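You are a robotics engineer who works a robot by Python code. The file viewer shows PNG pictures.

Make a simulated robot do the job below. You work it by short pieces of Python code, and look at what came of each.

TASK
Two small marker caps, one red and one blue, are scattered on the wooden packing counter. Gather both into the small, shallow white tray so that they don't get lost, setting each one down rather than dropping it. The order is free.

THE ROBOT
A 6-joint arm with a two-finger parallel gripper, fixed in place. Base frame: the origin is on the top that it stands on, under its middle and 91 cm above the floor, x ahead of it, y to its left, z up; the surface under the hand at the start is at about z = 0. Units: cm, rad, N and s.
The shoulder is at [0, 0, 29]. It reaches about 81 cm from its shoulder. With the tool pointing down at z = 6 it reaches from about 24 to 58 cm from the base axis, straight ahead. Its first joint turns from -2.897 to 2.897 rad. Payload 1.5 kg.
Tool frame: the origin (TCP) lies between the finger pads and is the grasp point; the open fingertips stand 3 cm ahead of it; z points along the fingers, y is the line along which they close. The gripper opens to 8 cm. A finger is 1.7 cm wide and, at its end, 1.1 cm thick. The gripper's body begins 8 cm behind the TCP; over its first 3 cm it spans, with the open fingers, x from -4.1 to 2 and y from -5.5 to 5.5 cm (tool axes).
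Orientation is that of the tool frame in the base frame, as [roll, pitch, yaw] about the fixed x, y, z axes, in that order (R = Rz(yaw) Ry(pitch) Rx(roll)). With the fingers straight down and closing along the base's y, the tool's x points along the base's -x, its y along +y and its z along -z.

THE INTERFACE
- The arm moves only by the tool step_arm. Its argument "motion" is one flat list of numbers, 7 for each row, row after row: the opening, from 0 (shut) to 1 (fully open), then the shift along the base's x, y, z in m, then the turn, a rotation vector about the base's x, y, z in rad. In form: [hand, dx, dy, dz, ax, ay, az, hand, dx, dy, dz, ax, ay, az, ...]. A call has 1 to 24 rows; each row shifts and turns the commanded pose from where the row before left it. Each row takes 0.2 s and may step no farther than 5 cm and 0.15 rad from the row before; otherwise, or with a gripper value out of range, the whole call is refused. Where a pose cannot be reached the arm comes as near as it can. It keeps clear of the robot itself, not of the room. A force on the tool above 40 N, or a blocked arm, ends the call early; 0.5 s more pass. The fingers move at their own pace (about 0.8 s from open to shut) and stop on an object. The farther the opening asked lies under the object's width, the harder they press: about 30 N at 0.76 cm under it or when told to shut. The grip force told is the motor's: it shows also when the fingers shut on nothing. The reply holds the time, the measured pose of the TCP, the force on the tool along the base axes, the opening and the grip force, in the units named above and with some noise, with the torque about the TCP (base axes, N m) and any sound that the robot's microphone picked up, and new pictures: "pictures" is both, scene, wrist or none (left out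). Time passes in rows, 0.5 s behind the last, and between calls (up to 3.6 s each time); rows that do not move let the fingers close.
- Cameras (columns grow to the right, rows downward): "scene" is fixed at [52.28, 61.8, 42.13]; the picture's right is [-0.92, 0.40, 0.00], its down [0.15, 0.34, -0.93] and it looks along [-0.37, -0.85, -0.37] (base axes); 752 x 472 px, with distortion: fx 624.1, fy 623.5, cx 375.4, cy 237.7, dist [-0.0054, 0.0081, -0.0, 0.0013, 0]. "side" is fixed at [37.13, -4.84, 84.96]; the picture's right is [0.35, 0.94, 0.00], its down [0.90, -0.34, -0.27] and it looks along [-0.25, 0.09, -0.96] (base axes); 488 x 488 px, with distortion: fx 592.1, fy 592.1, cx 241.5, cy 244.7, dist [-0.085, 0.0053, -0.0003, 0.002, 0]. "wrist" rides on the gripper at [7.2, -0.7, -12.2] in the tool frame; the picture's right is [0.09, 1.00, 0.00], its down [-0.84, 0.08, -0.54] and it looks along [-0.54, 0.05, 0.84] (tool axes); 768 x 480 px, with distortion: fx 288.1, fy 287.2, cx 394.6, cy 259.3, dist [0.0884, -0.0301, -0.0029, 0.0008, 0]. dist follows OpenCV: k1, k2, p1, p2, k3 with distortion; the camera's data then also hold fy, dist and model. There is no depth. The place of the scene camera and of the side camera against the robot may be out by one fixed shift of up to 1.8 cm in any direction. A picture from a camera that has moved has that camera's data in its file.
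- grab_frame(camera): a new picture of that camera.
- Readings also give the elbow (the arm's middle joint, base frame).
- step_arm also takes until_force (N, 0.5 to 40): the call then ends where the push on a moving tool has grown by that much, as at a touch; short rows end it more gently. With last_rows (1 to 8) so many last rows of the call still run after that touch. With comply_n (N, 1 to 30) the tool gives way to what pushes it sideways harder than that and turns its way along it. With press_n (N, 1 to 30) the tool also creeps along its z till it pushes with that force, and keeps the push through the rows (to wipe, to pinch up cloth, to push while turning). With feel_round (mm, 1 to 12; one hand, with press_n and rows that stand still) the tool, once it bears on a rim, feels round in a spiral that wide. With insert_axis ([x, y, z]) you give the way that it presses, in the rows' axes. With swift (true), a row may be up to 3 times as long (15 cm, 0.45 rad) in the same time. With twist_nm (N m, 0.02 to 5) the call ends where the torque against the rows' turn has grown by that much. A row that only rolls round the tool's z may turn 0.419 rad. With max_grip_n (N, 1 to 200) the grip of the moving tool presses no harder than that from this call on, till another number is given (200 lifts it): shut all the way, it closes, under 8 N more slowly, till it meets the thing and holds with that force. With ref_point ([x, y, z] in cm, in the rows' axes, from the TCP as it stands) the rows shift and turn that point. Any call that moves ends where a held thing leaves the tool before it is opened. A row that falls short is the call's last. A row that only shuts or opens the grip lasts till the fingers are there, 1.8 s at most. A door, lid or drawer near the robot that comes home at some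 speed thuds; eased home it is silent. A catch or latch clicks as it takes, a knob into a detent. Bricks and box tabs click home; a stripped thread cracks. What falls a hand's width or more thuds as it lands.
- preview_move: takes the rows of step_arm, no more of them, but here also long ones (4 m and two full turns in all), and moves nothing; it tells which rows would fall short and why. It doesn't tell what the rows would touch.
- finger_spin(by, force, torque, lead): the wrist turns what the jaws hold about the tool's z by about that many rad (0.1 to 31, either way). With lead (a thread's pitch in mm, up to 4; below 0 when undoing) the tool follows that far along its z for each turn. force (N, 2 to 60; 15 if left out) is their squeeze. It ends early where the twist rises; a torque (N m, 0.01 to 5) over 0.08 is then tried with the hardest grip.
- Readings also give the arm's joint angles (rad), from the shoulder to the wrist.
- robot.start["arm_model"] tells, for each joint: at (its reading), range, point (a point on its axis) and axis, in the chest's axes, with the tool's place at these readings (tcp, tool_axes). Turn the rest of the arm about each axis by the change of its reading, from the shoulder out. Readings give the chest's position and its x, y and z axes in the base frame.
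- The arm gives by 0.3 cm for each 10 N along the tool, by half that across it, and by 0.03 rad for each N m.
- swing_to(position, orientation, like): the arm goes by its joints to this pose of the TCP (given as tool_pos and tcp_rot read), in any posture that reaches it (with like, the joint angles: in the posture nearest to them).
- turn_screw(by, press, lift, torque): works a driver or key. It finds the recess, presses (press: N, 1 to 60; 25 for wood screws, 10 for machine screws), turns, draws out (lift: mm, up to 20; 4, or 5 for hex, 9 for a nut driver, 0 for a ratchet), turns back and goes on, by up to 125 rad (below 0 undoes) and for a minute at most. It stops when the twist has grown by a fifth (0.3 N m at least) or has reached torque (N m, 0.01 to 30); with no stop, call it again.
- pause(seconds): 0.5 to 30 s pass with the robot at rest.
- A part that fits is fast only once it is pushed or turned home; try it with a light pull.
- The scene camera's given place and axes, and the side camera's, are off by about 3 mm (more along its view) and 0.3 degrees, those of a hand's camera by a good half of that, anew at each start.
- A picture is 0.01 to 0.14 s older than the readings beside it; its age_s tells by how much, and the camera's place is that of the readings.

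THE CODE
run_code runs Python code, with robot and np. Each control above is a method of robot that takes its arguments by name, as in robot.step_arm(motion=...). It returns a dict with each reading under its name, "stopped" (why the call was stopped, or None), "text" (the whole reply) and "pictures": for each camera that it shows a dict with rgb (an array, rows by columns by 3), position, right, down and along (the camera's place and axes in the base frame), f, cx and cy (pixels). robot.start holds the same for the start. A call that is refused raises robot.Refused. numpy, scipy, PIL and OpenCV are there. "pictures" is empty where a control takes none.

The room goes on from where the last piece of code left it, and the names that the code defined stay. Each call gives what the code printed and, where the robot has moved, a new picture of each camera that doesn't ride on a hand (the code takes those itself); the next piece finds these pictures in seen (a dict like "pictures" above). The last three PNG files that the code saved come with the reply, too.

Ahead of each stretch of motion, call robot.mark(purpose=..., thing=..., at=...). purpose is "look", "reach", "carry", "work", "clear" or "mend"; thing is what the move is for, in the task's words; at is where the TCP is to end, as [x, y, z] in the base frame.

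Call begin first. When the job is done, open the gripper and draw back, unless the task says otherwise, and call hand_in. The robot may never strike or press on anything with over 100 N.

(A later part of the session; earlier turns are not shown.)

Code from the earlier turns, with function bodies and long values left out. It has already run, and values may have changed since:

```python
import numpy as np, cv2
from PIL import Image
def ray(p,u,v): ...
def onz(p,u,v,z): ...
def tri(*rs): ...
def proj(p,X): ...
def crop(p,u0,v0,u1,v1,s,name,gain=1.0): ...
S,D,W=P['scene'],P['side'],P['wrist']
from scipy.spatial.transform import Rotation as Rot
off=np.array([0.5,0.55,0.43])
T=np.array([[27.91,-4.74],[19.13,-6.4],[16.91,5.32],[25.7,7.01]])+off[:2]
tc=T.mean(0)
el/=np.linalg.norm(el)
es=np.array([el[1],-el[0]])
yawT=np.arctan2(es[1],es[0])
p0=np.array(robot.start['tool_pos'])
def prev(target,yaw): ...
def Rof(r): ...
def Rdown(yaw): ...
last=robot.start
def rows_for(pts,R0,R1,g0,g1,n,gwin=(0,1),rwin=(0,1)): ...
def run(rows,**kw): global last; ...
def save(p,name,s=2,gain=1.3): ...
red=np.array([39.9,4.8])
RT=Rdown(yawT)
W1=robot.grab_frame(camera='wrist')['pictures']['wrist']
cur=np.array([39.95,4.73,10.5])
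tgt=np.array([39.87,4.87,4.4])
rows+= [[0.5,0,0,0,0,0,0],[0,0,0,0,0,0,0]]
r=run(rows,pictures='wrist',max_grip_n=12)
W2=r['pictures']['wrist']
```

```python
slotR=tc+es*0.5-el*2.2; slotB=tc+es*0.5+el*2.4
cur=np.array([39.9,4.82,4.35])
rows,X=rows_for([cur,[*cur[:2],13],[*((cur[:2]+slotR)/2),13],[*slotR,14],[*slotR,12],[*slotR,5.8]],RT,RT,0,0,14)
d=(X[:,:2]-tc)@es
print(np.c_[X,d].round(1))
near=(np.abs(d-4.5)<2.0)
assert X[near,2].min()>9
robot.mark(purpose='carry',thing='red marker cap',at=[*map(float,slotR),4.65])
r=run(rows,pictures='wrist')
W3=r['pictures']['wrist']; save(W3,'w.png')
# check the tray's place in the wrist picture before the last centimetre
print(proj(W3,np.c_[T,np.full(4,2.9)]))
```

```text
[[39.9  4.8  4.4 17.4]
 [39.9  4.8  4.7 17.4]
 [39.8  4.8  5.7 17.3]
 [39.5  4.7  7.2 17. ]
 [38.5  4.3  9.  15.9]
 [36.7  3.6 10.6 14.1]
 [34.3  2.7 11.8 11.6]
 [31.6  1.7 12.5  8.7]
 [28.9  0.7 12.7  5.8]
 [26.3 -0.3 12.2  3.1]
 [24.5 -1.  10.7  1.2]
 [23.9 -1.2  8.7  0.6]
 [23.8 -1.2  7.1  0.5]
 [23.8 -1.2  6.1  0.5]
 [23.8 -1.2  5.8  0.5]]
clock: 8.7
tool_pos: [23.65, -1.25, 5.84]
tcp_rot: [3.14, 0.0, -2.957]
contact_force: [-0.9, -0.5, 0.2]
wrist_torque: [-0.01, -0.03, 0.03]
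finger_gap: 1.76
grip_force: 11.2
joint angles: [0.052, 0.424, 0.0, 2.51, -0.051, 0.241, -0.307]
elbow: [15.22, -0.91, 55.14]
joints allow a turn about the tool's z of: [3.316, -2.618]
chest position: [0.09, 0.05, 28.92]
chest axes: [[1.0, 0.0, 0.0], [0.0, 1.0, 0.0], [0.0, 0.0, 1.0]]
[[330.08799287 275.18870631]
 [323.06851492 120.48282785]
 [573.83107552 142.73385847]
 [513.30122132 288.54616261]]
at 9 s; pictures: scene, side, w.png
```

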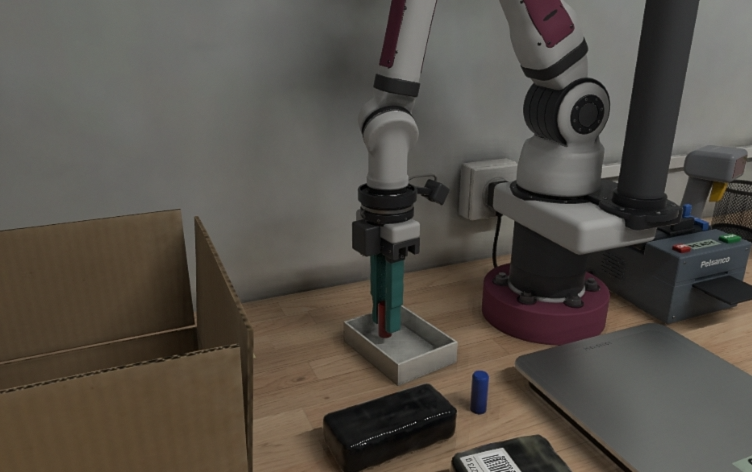

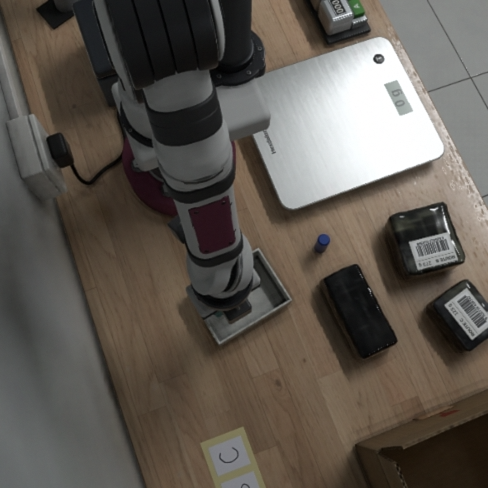

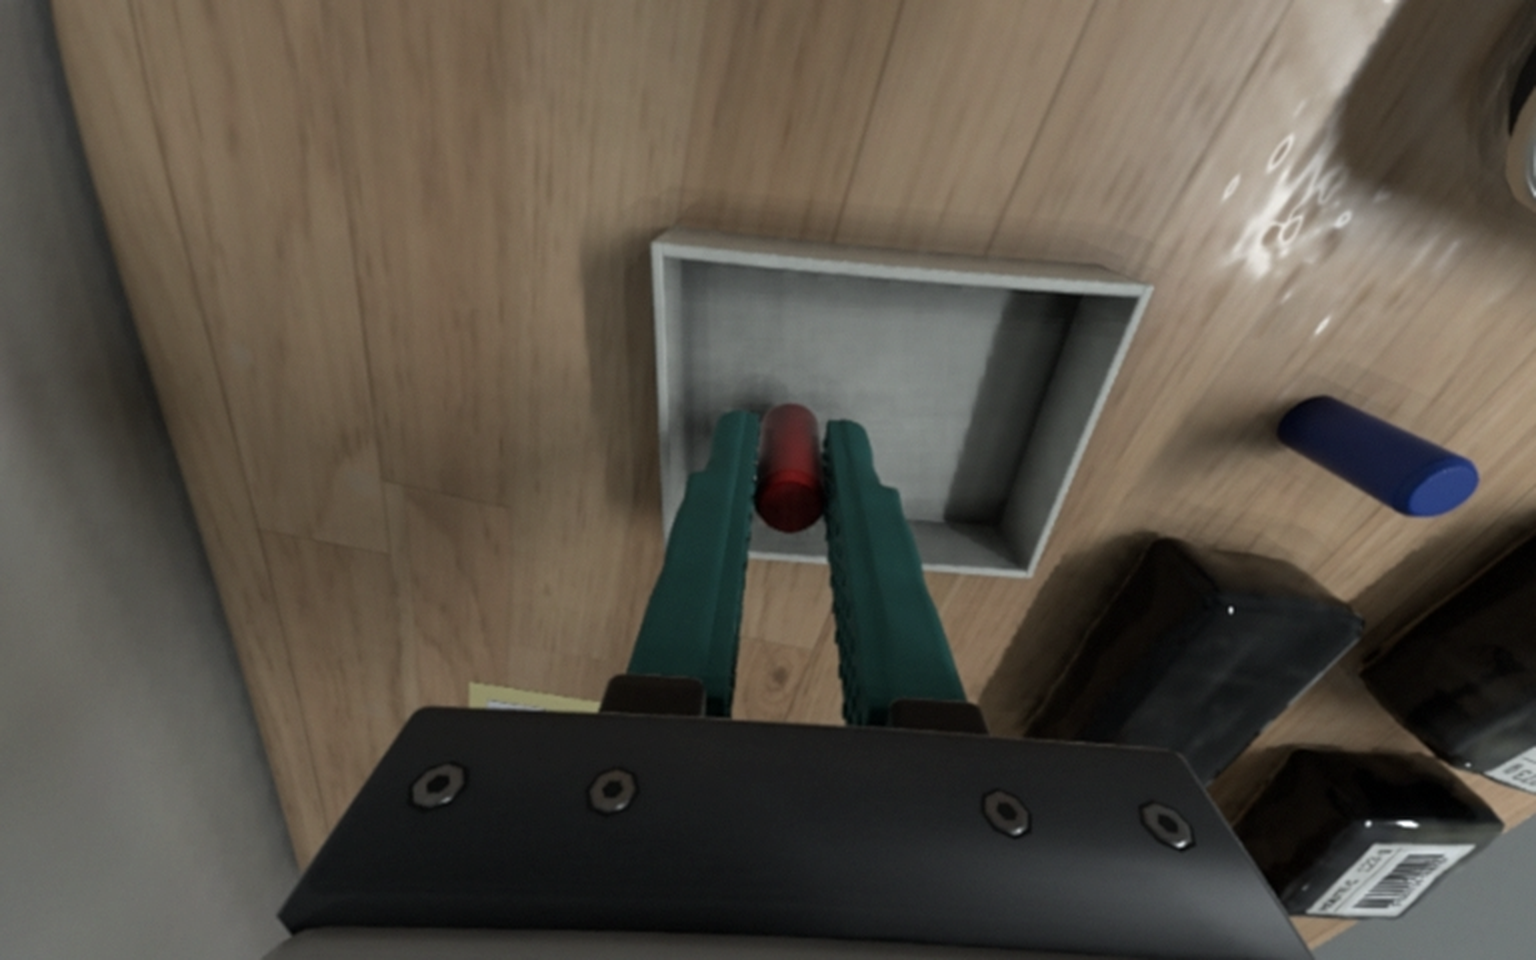

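```python
rows=[[0,0,0,-0.003,0,0,0]]*3+[[0,0,0,-0.0012,0,0,0]]*7
r=run(rows,until_force=2.5,pictures='wrist')
W4=r['pictures']['wrist']; crop(W4,300,110,600,330,4,'a.png',1.5)
crop(W3,620,180,768,280,8,'b.png',1.8)
```

```text
clock: 10.8
tool_pos: [23.74, -1.23, 4.52]
tcp_rot: [3.14, 0.0, -2.956]
contact_force: [0.0, -0.4, -0.1]
wrist_torque: [-0.03, -0.01, 0.0]
finger_gap: 1.76
grip_force: 11.3
joint angles: [0.052, 0.478, 0.0, 2.508, -0.033, 0.18, -0.295]
elbow: [16.52, -1.0, 54.31]
joints allow a turn about the tool's z of: [3.316, -2.793]
chest position: [0.09, 0.05, 28.92]
chest axes: [[1.0, 0.0, 0.0], [0.0, 1.0, 0.0], [0.0, 0.0, 1.0]]
stopped in row 8: the force on the tool changed by as much as was asked; the commanded pose now lies on the row's line, as far along as the tool got
at 11 s; pictures: scene, side, a.png, b.png
```

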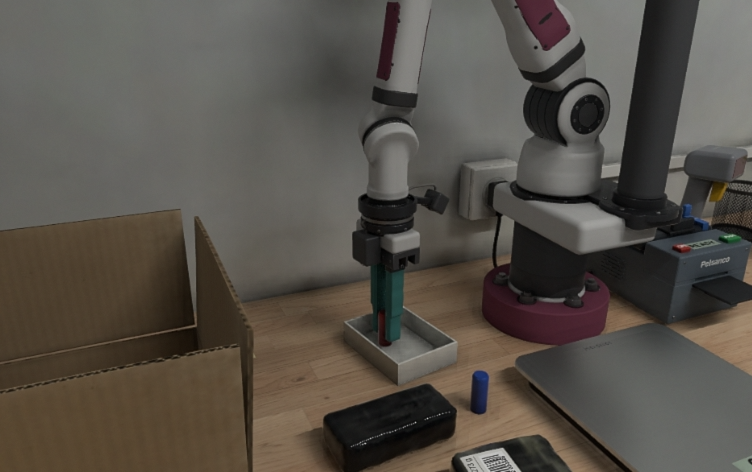

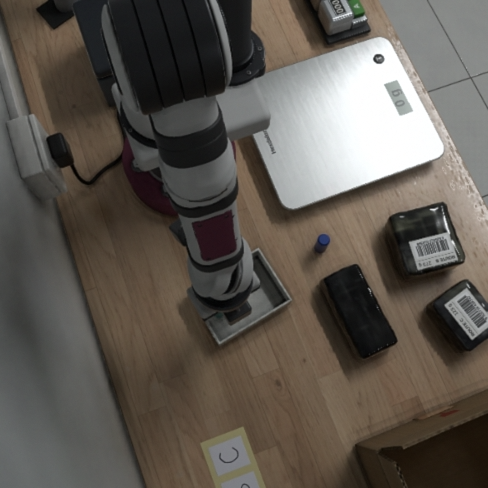

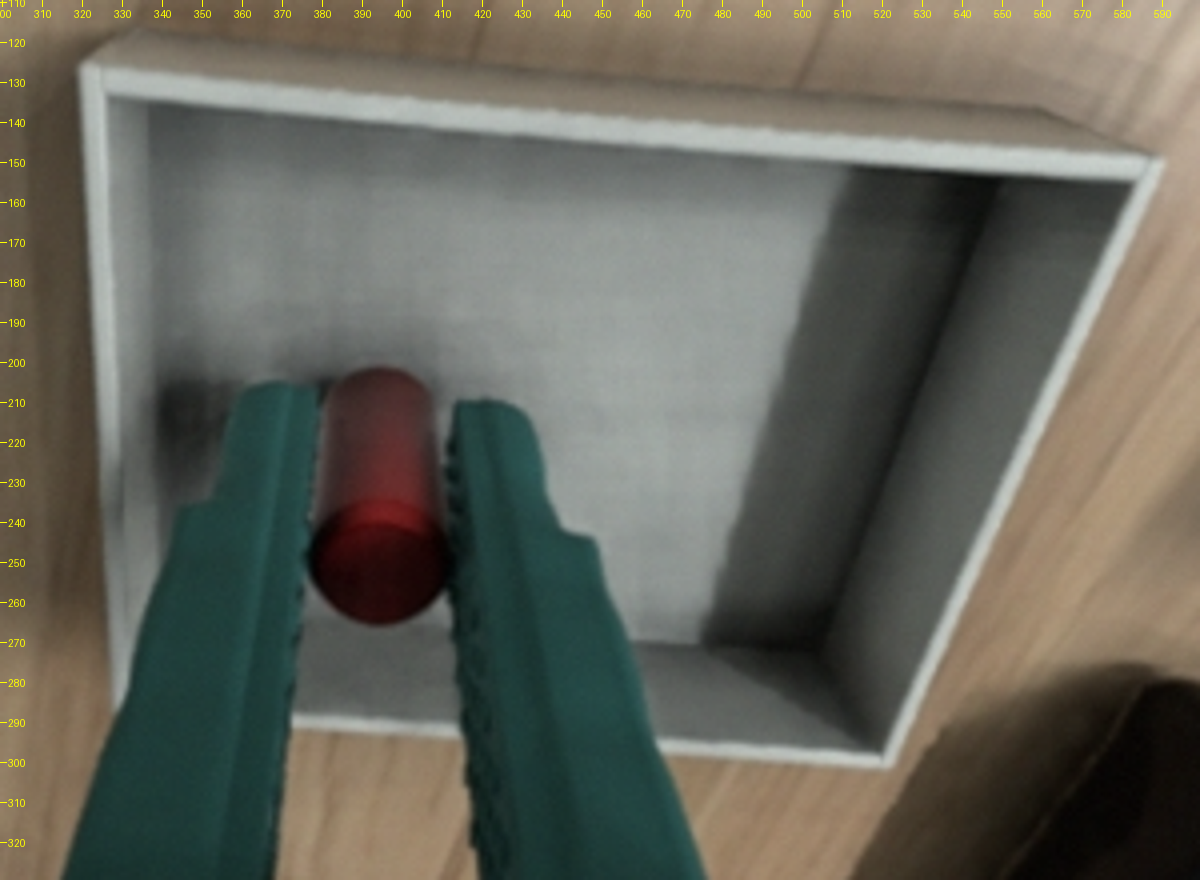

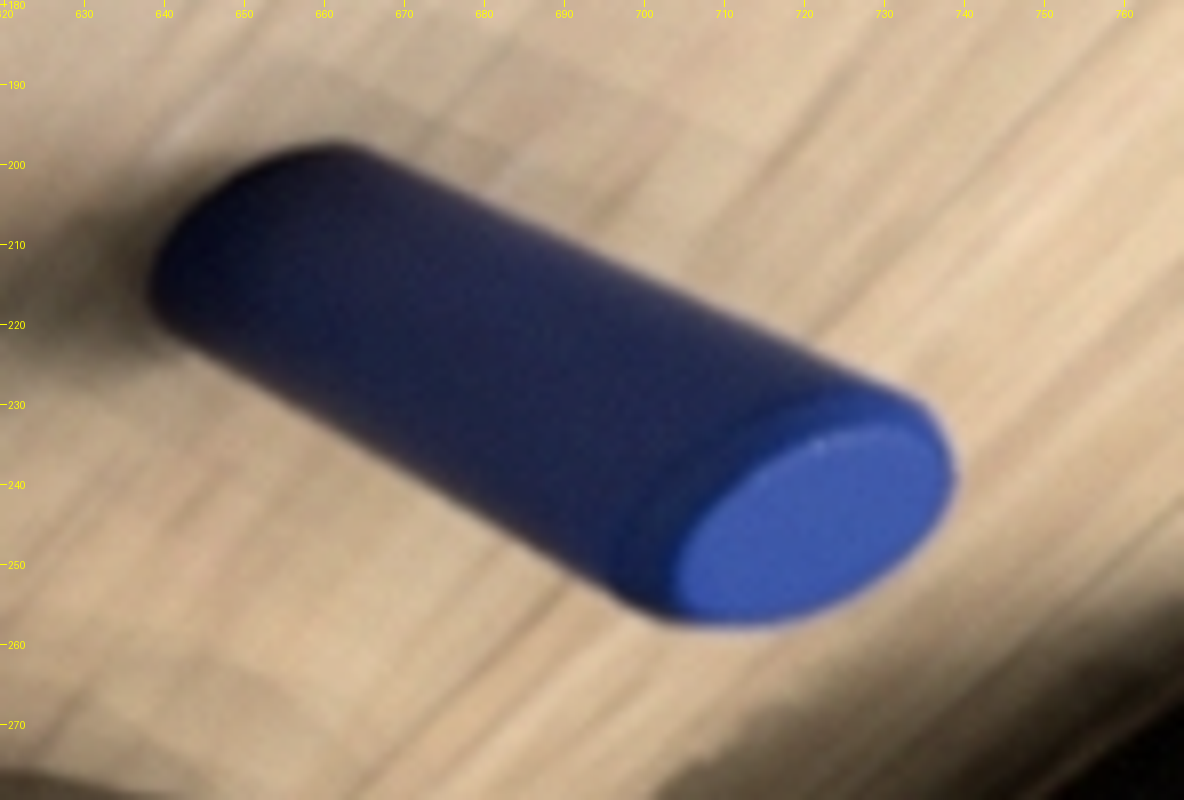

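```python
print('blue',onz(W3,721.5,245,4.4),tri(ray(W3,721.5,245),(ray(D,323.2,239.2)[0]+off,ray(D,323.2,239.2)[1])))
blue=np.array([19.9,14.8])
cur=np.array([23.75,-1.23,4.55])
up=np.array([23.75,-1.23,8.6])
# straight up out of the tray, then one arc to above the blue cap
C1=np.linspace(cur,up,40)
t=np.linspace(0,1,200)[:,None]
b=[up,up+[0,0,4.0],np.array([*blue+[0.6,-1],13.5]),np.array([*blue,10.3])]
C2=(1-t)**3*b[0]+3*(1-t)**2*t*b[1]+3*(1-t)*t**2*b[2]+t**3*b[3]
def along(C,n):
    L=np.r_[0,np.cumsum(np.linalg.norm(np.diff(C,axis=0),axis=1))]
    s=0.5-0.5*np.cos(np.pi*np.arange(n+1)/n)
    return np.array([np.interp(s*L[-1],L,C[:,i]) for i in range(3)]).T
X=along(np.vstack([C1,C2[1:]]),14); print(X.round(1))
rowsB=[[0.4 if i<6 else 0.5,*(d/100),0,0,0] for i,d in enumerate(np.diff(X,axis=0))]
pv=robot.preview_move(motion=[float(v) for r_ in rowsB for v in r_]); print(pv['text'])
assert 'every row is in reach' in pv['text']
robot.mark(purpose='clear',thing='red marker cap',at=[23.75,-1.23,4.55])
r=run([[0.4,0,0,0,0,0,0]],pictures='wrist')
crop(r['pictures']['wrist'],300,110,600,330,4,'a.png',1.5)
assert r['finger_gap']>2.9
robot.mark(purpose='reach',thing='blue marker cap',at=[19.9,14.8,4.4])
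r=run(rowsB,pictures='wrist')
W5=r['pictures']['wrist']; save(W5,'w.png'); crop(W5,330,155,470,255,9,'b.png',1.4)
```

```text
blue [19.83182158 15.06012821  4.4       ] (array([19.84282643, 14.8315205 ,  4.5412463 ]), [0.05, 0.05])
[[23.8 -1.2  4.6]
 [23.8 -1.2  4.8]
 [23.8 -1.2  5.7]
 [23.8 -1.2  7. ]
 [23.7 -1.2  8.8]
 [23.5 -0.  10.4]
 [23.   2.1 11.4]
 [22.5  4.5 11.9]
 [21.9  6.9 12.2]
 [21.4  9.2 12.2]
 [20.9 11.3 12. ]
 [20.5 13.  11.7]
 [20.1 14.1 11.1]
 [20.  14.7 10.6]
 [19.9 14.8 10.3]]
every row is in reach
clock: 11.3
tool_pos: [23.74, -1.23, 4.52]
tcp_rot: [3.14, 0.0, -2.956]
contact_force: [0.7, -1.0, 0.4]
mean force: [0.09, 0.03, 0.08]
wrist_torque: [0.04, 0.02, 0.01]
finger_gap: 3.15
grip_force: 0.1
joint angles: [0.052, 0.478, 0.0, 2.508, -0.033, 0.18, -0.293]
elbow: [16.52, -1.0, 54.31]
joints allow a turn about the tool's z of: [3.316, -2.793]
chest position: [0.09, 0.05, 28.92]
chest axes: [[1.0, 0.0, 0.0], [0.0, 1.0, 0.0], [0.0, 0.0, 1.0]]
clock: 14.4
tool_pos: [19.9, 14.97, 10.41]
tcp_rot: [-3.138, 0.002, -2.957]
contact_force: [-0.3, 1.4, 1.0]
wrist_torque: [0.0, -0.01, -0.01]
finger_gap: 3.95
grip_force: 0.1
joint angles: [-0.648, 0.264, 0.0, 2.459, -0.134, 0.485, 0.351]
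elbow: [8.34, 6.39, 57.15]
joints allow a turn about the tool's z of: [2.618, -3.316]
chest position: [0.09, 0.05, 28.92]
chest axes: [[1.0, 0.0, 0.0], [0.0, 1.0, 0.0], [0.0, 0.0, 1.0]]
at 14 s; pictures: scene, side, a.png, w.png, b.png
```

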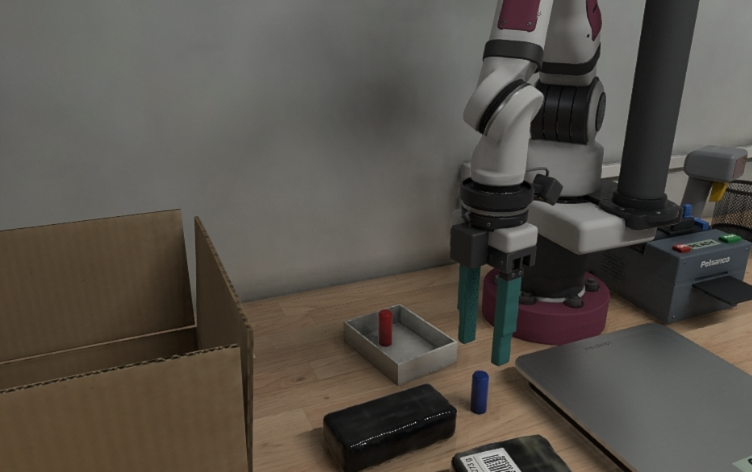

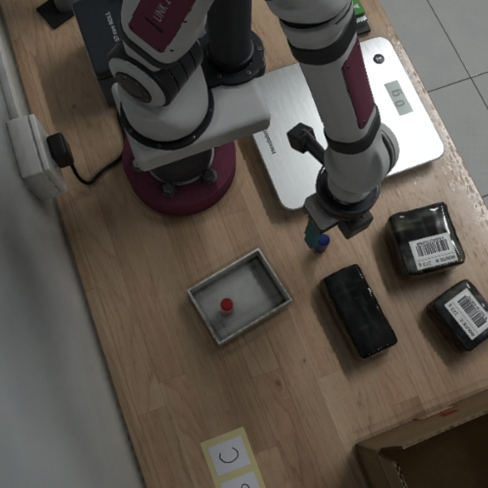

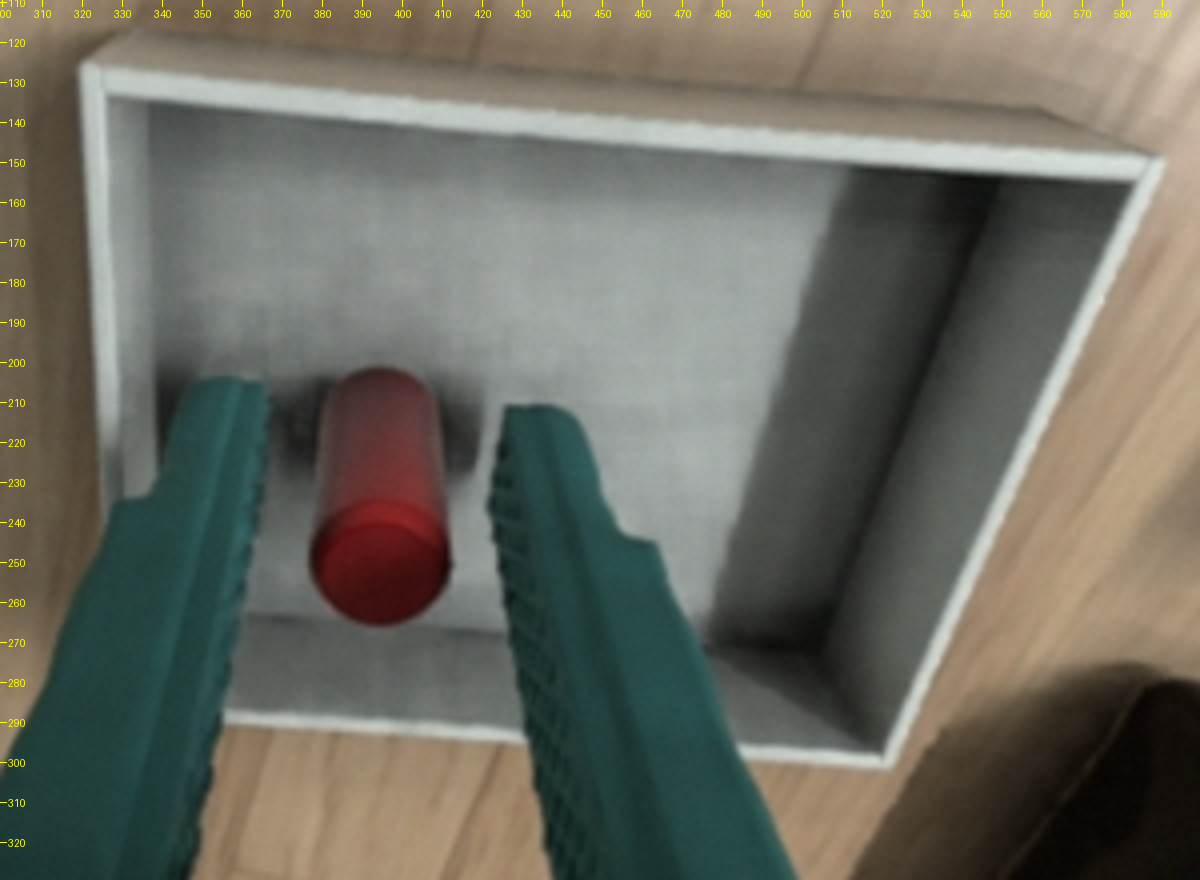

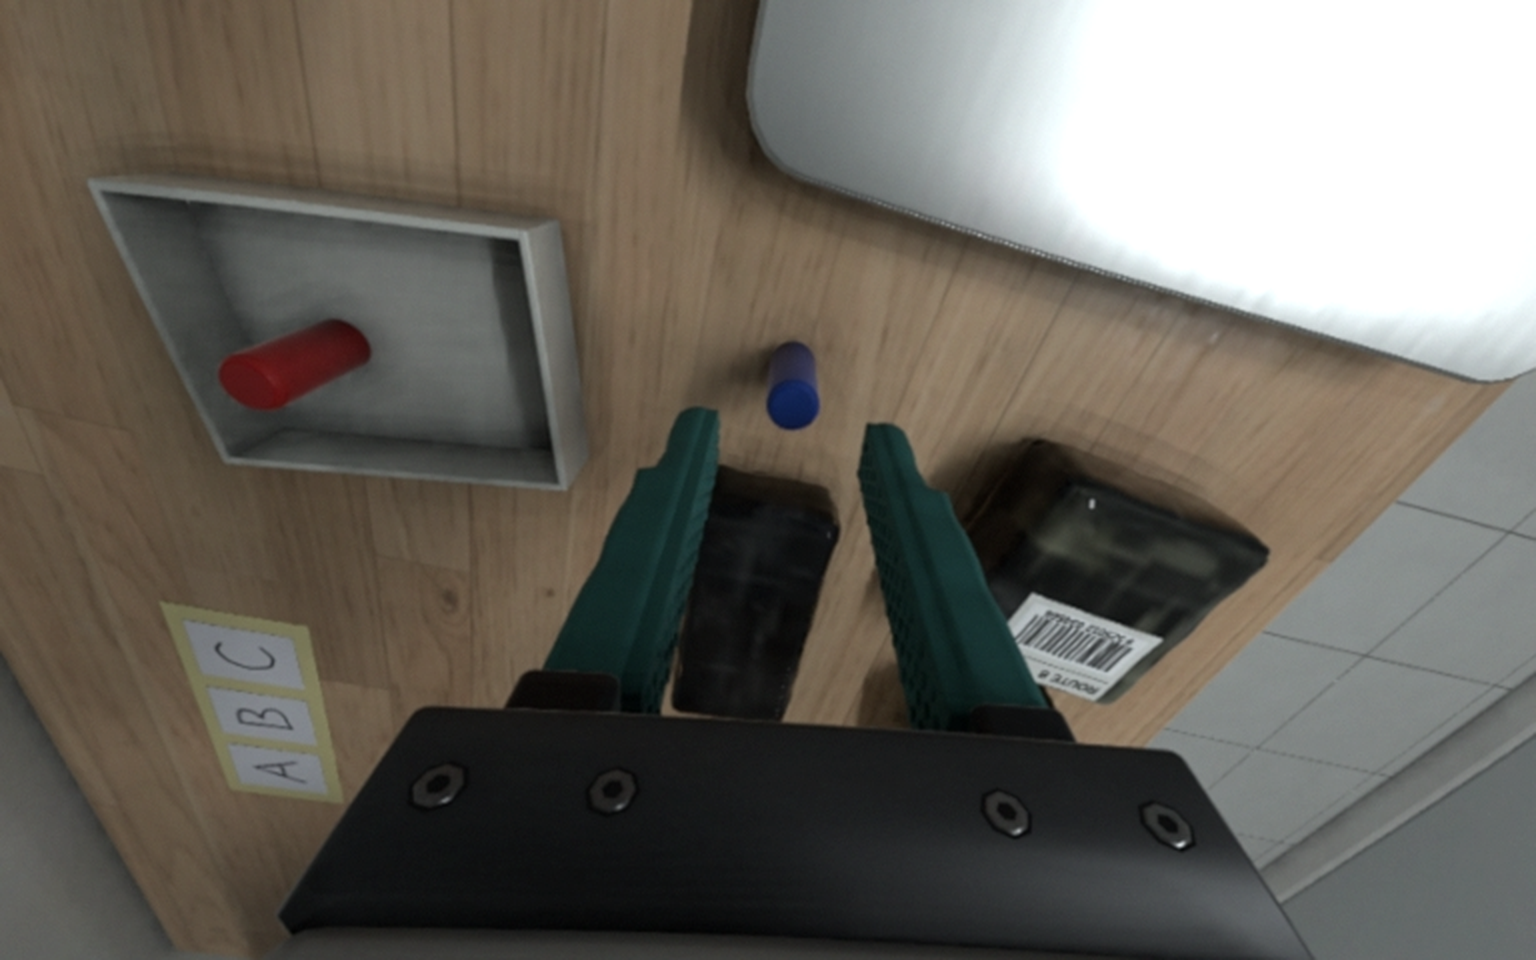

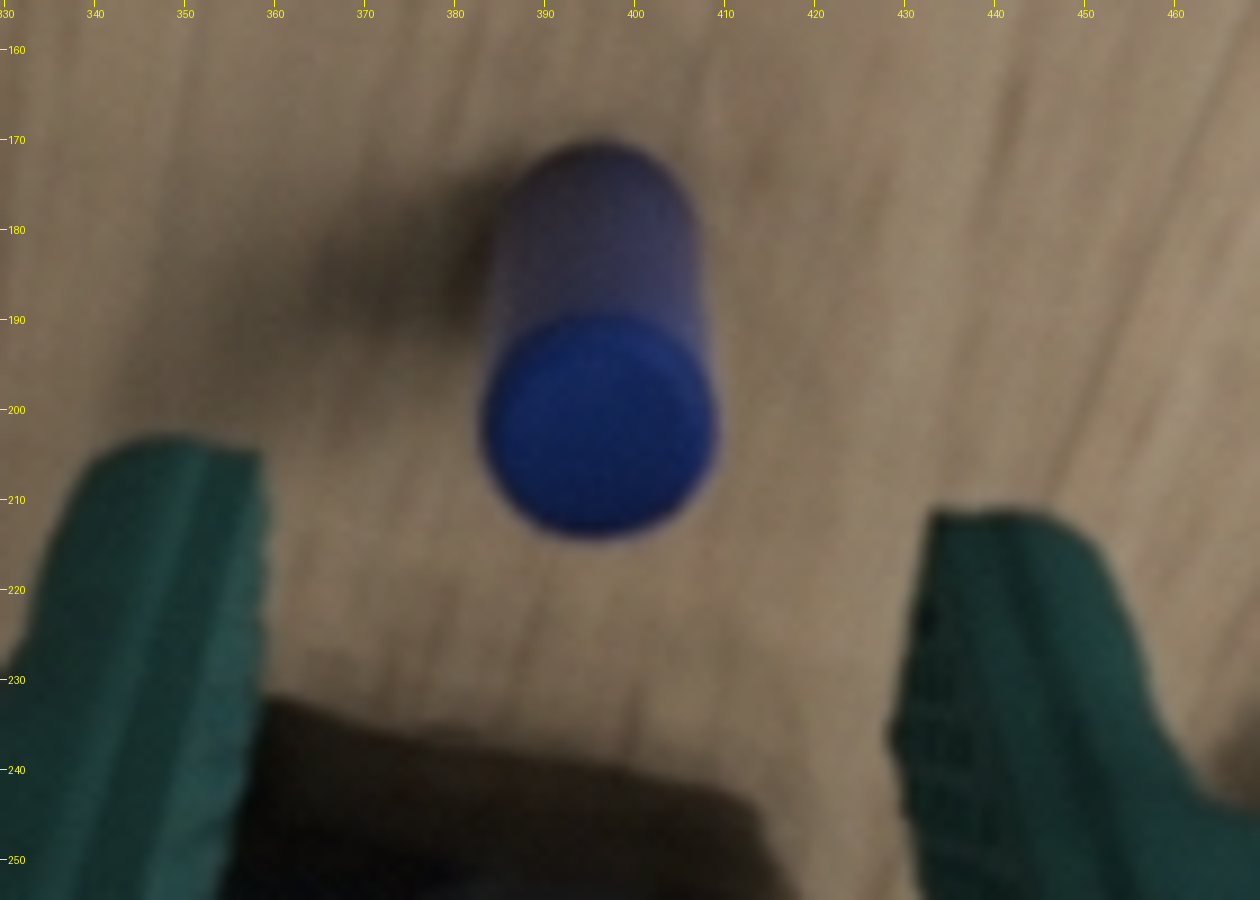

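```python
print(onz(W5,396.2,201.8,4.3),W5['position'])
rows,X=rows_for([[0,0,0],[-0.06,-0.04,-6.0]],RT,RT,0.5,0.5,6)
rows+= [[0.5,0,0,0,0,0,0],[0,0,0,0,0,0,0]]
r=run(rows,pictures='wrist',max_grip_n=12)
W6=r['pictures']['wrist']; crop(W6,300,150,500,330,5,'a.png',1.5)
```

```text
[19.90289514 15.05244824  4.3       ] [12.98 13.04 22.38]
clock: 17.5
tool_pos: [19.89, 14.86, 4.29]
tcp_rot: [-3.139, 0.0, -2.957]
contact_force: [-0.1, -0.2, 0.5]
mean force: [-0.07, -0.1, -0.05]
wrist_torque: [0.03, 0.01, 0.0]
finger_gap: 1.75
grip_force: 11.2
joint angles: [-0.644, 0.501, 0.0, 2.47, -0.068, 0.195, 0.428]
elbow: [13.76, 10.37, 53.92]
joints allow a turn about the tool's z of: [2.618, -3.491]
chest position: [0.09, 0.05, 28.92]
chest axes: [[1.0, 0.0, 0.0], [0.0, 1.0, 0.0], [0.0, 0.0, 1.0]]
at 18 s; pictures: scene, side, a.png
```

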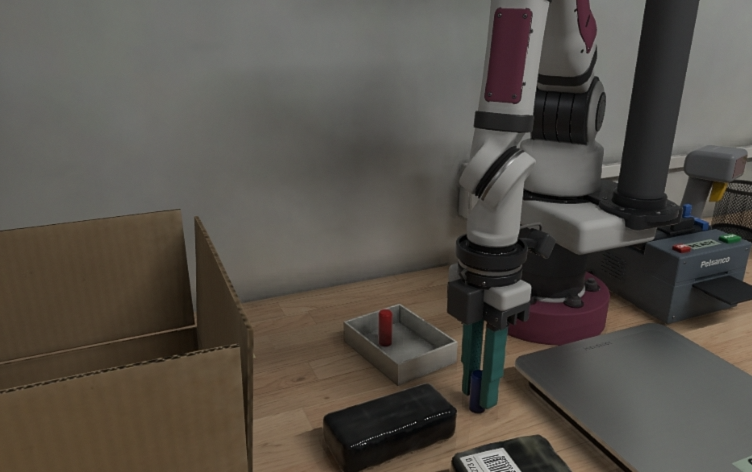

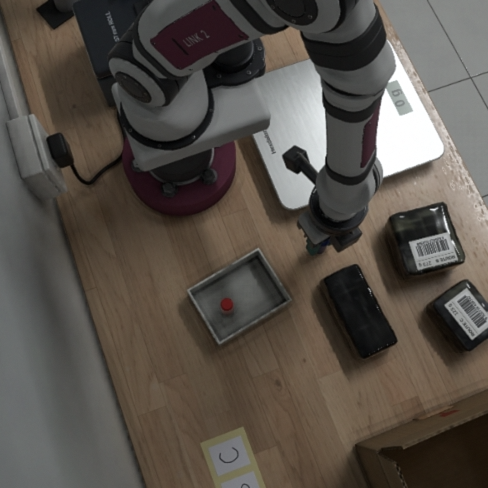

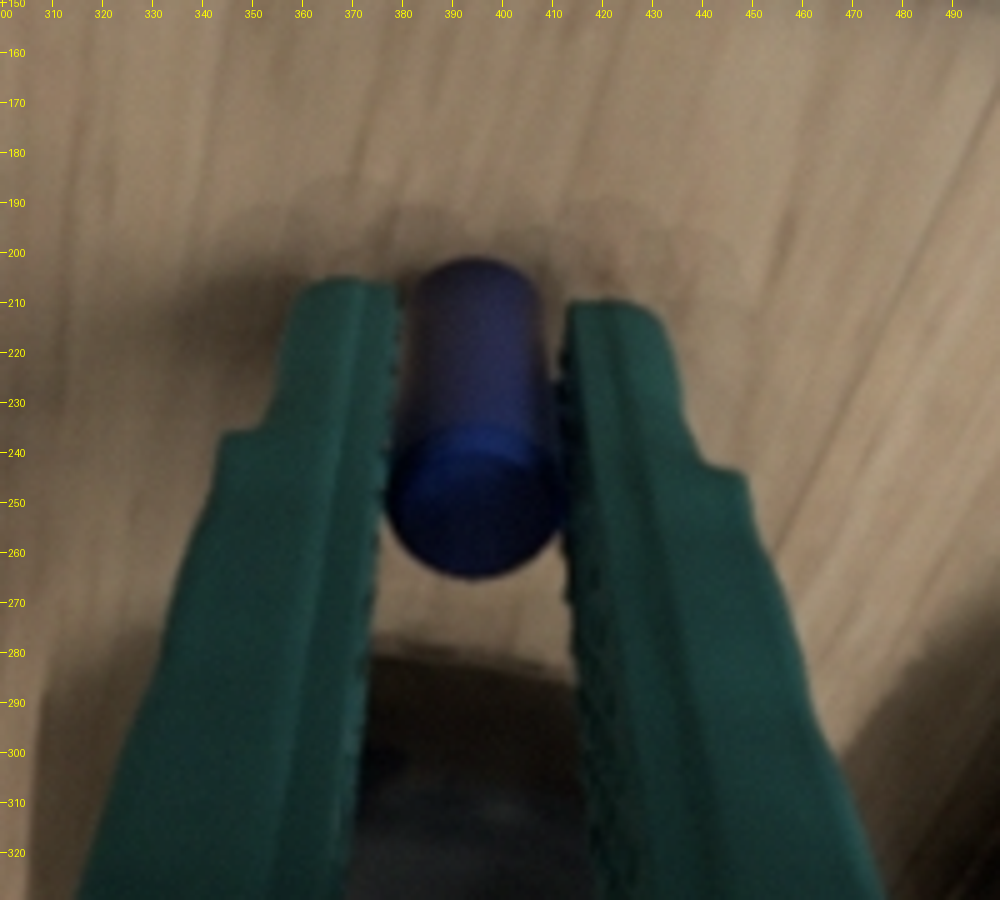

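```python
cur=np.array([19.88,14.9,4.3])
rows,X=rows_for([cur,[*cur[:2],12],[*((cur[:2]+slotB)/2),12.5],[*slotB,13],[*slotB,11],[*slotB,5.3]],RT,RT,0,0,12)
d=(X[:,:2]-tc)@el
print(np.c_[X,d].round(1))
assert X[np.abs(d-6)<2.5,2].min()>8.7
pv=robot.preview_move(motion=[float(v) for r_ in rows for v in r_]); print(pv['text'])
assert 'every row is in reach' in pv['text']
robot.mark(purpose='carry',thing='blue marker cap',at=[*map(float,slotB),4.5])
r=run(rows)
assert r['stopped'] is None and abs(r['finger_gap']-1.75)<0.2
r=run([[0,0,0,-0.0025,0,0,0]]*2+[[0,0,0,-0.0012,0,0,0]]*7,until_force=2.5,pictures='wrist')
crop(r['pictures']['wrist'],190,110,520,330,4,'a.png',1.5)
```

```text
[[19.9 14.9  4.3 14.4]
 [19.9 14.9  4.7 14.4]
 [19.9 14.8  5.7 14.3]
 [20.  14.4  7.4 13.9]
 [20.3 13.3  9.3 12.8]
 [20.8 11.4 10.9 10.8]
 [21.5  8.9 11.7  8.2]
 [22.2  6.2 11.8  5.4]
 [22.7  4.1 10.5  3.2]
 [22.9  3.4  8.4  2.5]
 [23.   3.3  6.7  2.4]
 [23.   3.3  5.7  2.4]
 [23.   3.3  5.3  2.4]]
every row is in reach
clock: 20.4
tool_pos: [22.98, 3.29, 5.35]
tcp_rot: [-3.139, 0.0, -2.957]
contact_force: [-0.6, -0.2, -0.5]
wrist_torque: [0.04, 0.0, -0.01]
finger_gap: 1.76
grip_force: 10.9
joint angles: [-0.143, 0.436, 0.0, 2.534, -0.063, 0.194, -0.077]
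elbow: [15.39, 2.21, 55.17]
joints allow a turn about the tool's z of: [3.142, -2.967]
chest position: [0.09, 0.05, 28.92]
chest axes: [[1.0, 0.0, 0.0], [0.0, 1.0, 0.0], [0.0, 0.0, 1.0]]
clock: 22.0
tool_pos: [22.91, 3.24, 4.59]
tcp_rot: [-3.139, 0.0, -2.957]
contact_force: [0.6, -0.3, 0.6]
wrist_torque: [0.0, 0.02, 0.0]
finger_gap: 1.76
grip_force: 11.5
joint angles: [-0.143, 0.469, 0.0, 2.534, -0.056, 0.157, -0.065]
elbow: [15.95, 2.36, 54.32]
joints allow a turn about the tool's z of: [3.142, -2.967]
chest position: [0.09, 0.05, 28.92]
chest axes: [[1.0, 0.0, 0.0], [0.0, 1.0, 0.0], [0.0, 0.0, 1.0]]
stopped in row 6: the force on the tool changed by as much as was asked; the commanded pose now lies on the row's line, as far along as the tool got
at 22 s; pictures: scene, side, a.png
```

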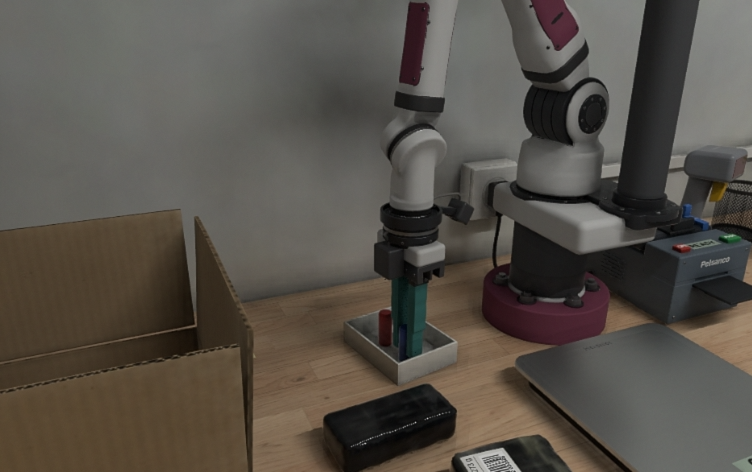

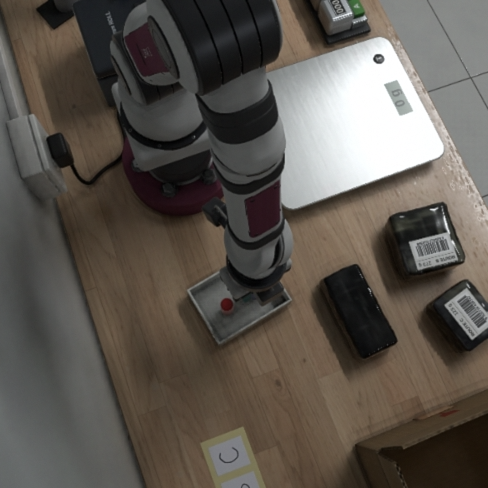

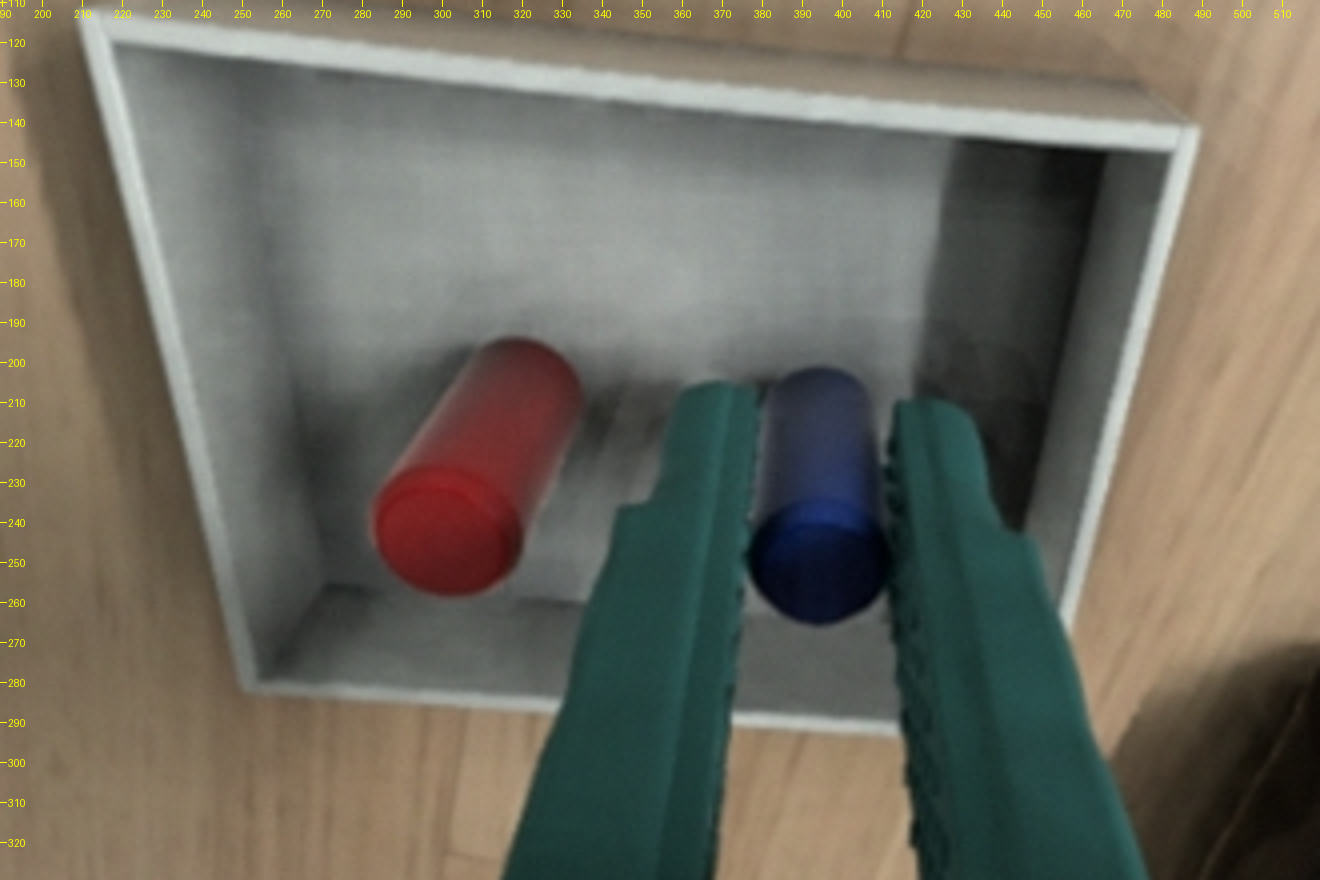

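```python
cur=np.array([22.94,3.26,4.55]); up=cur+[0,0,5]
b=[up,up+[0,0,4.0],up+[1.5,0.2,8],up+[4,0.5,11.5]]
C2=(1-t)**3*b[0]+3*(1-t)**2*t*b[1]+3*(1-t)*t**2*b[2]+t**3*b[3]
X=along(np.vstack([np.linspace(cur,up,40),C2[1:]]),11)
rows=[[0.38 if X[i,2]<10.5 else 1.0,*(d/100),0,0,0] for i,d in enumerate(np.diff(X,axis=0))]
pv=robot.preview_move(motion=[float(v) for r_ in rows for v in r_]); print(pv['text'])
assert 'every row is in reach' in pv['text']
robot.mark(purpose='clear',thing='blue marker cap',at=[float(v) for v in X[-1]])
r=run([[0.38,0,0,0,0,0,0]])
assert r['finger_gap']>2.8
r=run(rows,pictures='both')
save(r['pictures']['wrist'],'w.png'); crop(r['pictures']['scene'],250,270,520,472,4,'a.png',1.4)
```

```text
every row is in reach
clock: 22.6
tool_pos: [22.91, 3.24, 4.59]
tcp_rot: [-3.139, 0.0, -2.957]
contact_force: [0.2, 0.1, -0.1]
mean force: [0.05, 0.19, 0.46]
wrist_torque: [0.01, 0.0, 0.01]
finger_gap: 3.06
grip_force: 0.1
joint angles: [-0.143, 0.469, 0.0, 2.534, -0.056, 0.157, -0.065]
elbow: [15.95, 2.36, 54.32]
joints allow a turn about the tool's z of: [3.142, -2.967]
chest position: [0.09, 0.05, 28.92]
chest axes: [[1.0, 0.0, 0.0], [0.0, 1.0, 0.0], [0.0, 0.0, 1.0]]
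clock: 25.2
tool_pos: [26.89, 3.76, 21.04]
tcp_rot: [3.14, 0.004, -2.955]
contact_force: [-0.7, -0.2, 0.0]
wrist_torque: [0.02, 0.0, 0.02]
finger_gap: 7.98
grip_force: 0.0
joint angles: [-0.136, 0.019, 0.0, 2.236, -0.274, 1.033, -0.328]
elbow: [3.41, 0.17, 58.6]
joints allow a turn about the tool's z of: [3.316, -2.618]
chest position: [0.09, 0.05, 28.92]
chest axes: [[1.0, 0.0, 0.0], [0.0, 1.0, 0.0], [0.0, 0.0, 1.0]]
at 25 s; pictures: scene, side, w.png, a.png
```

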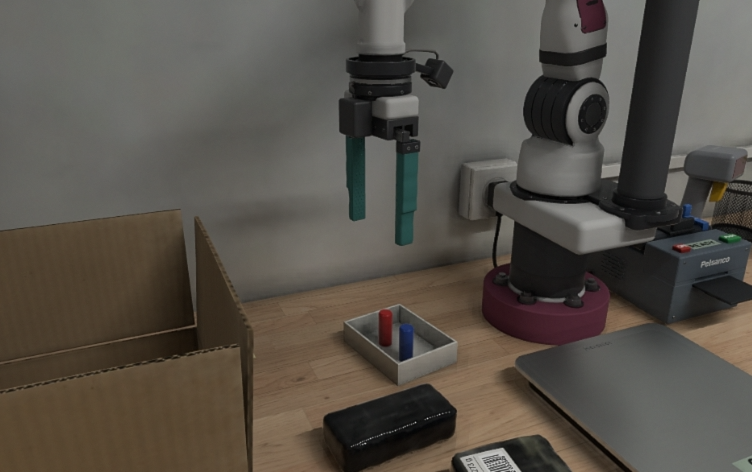

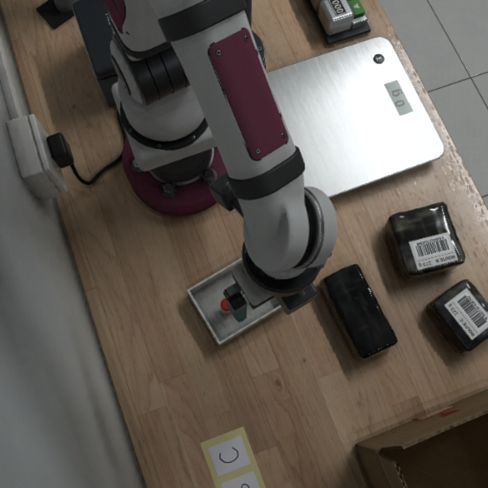

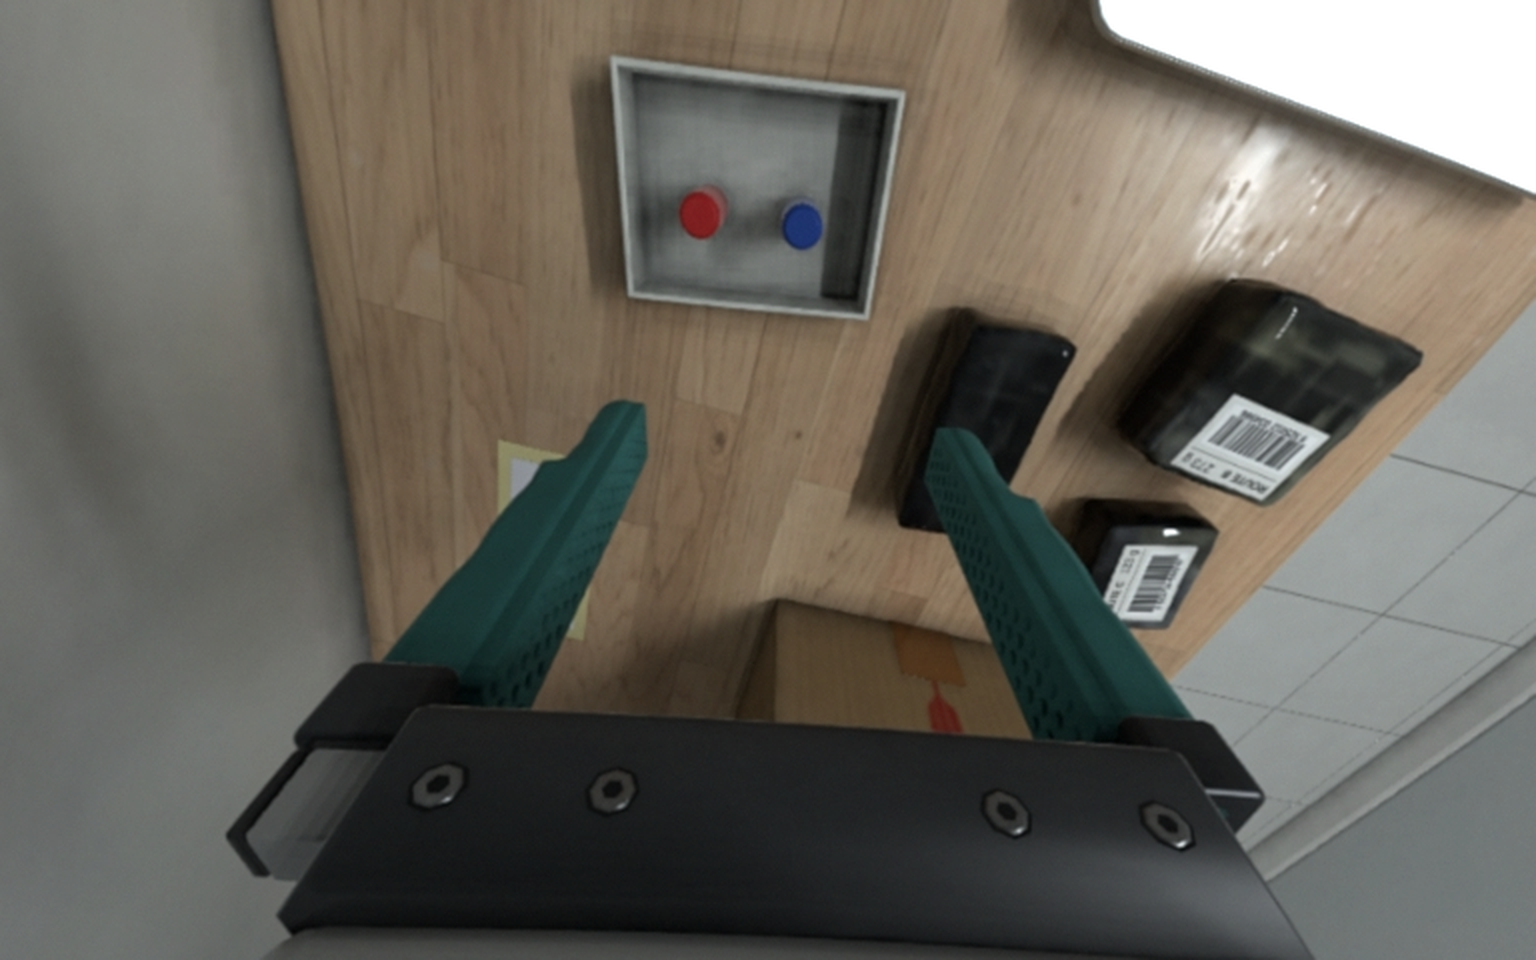

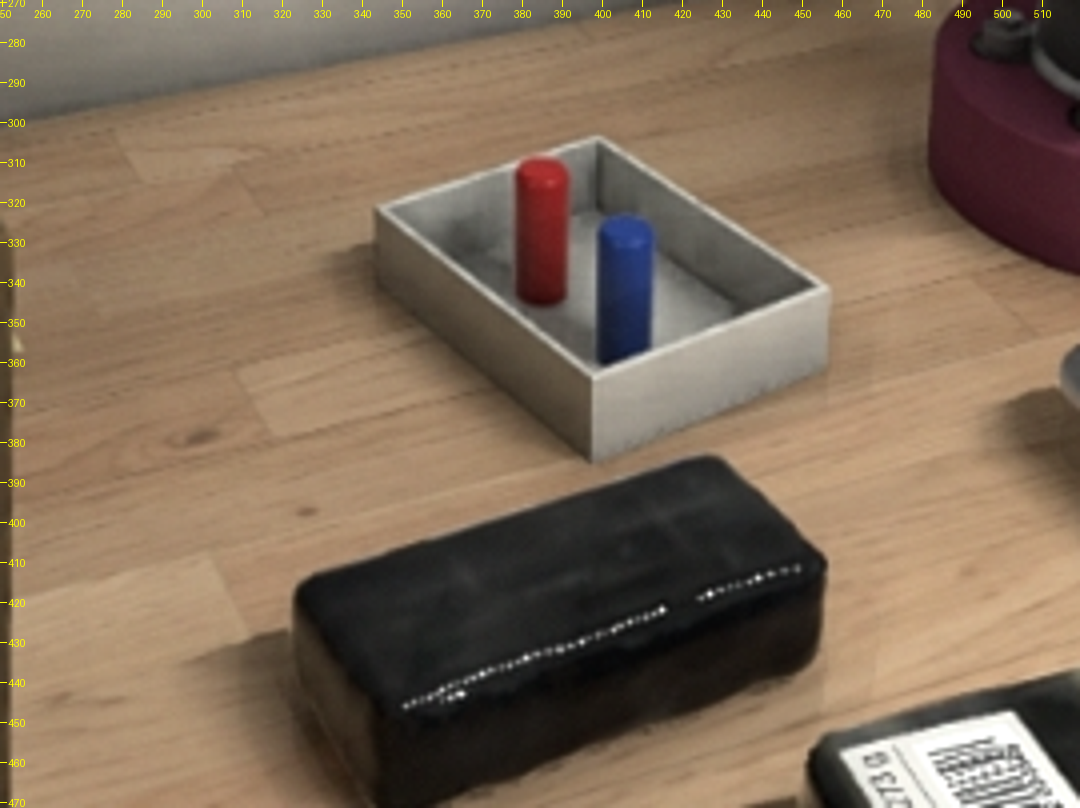

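Request:
hand_in()

```text
Handed in.
```

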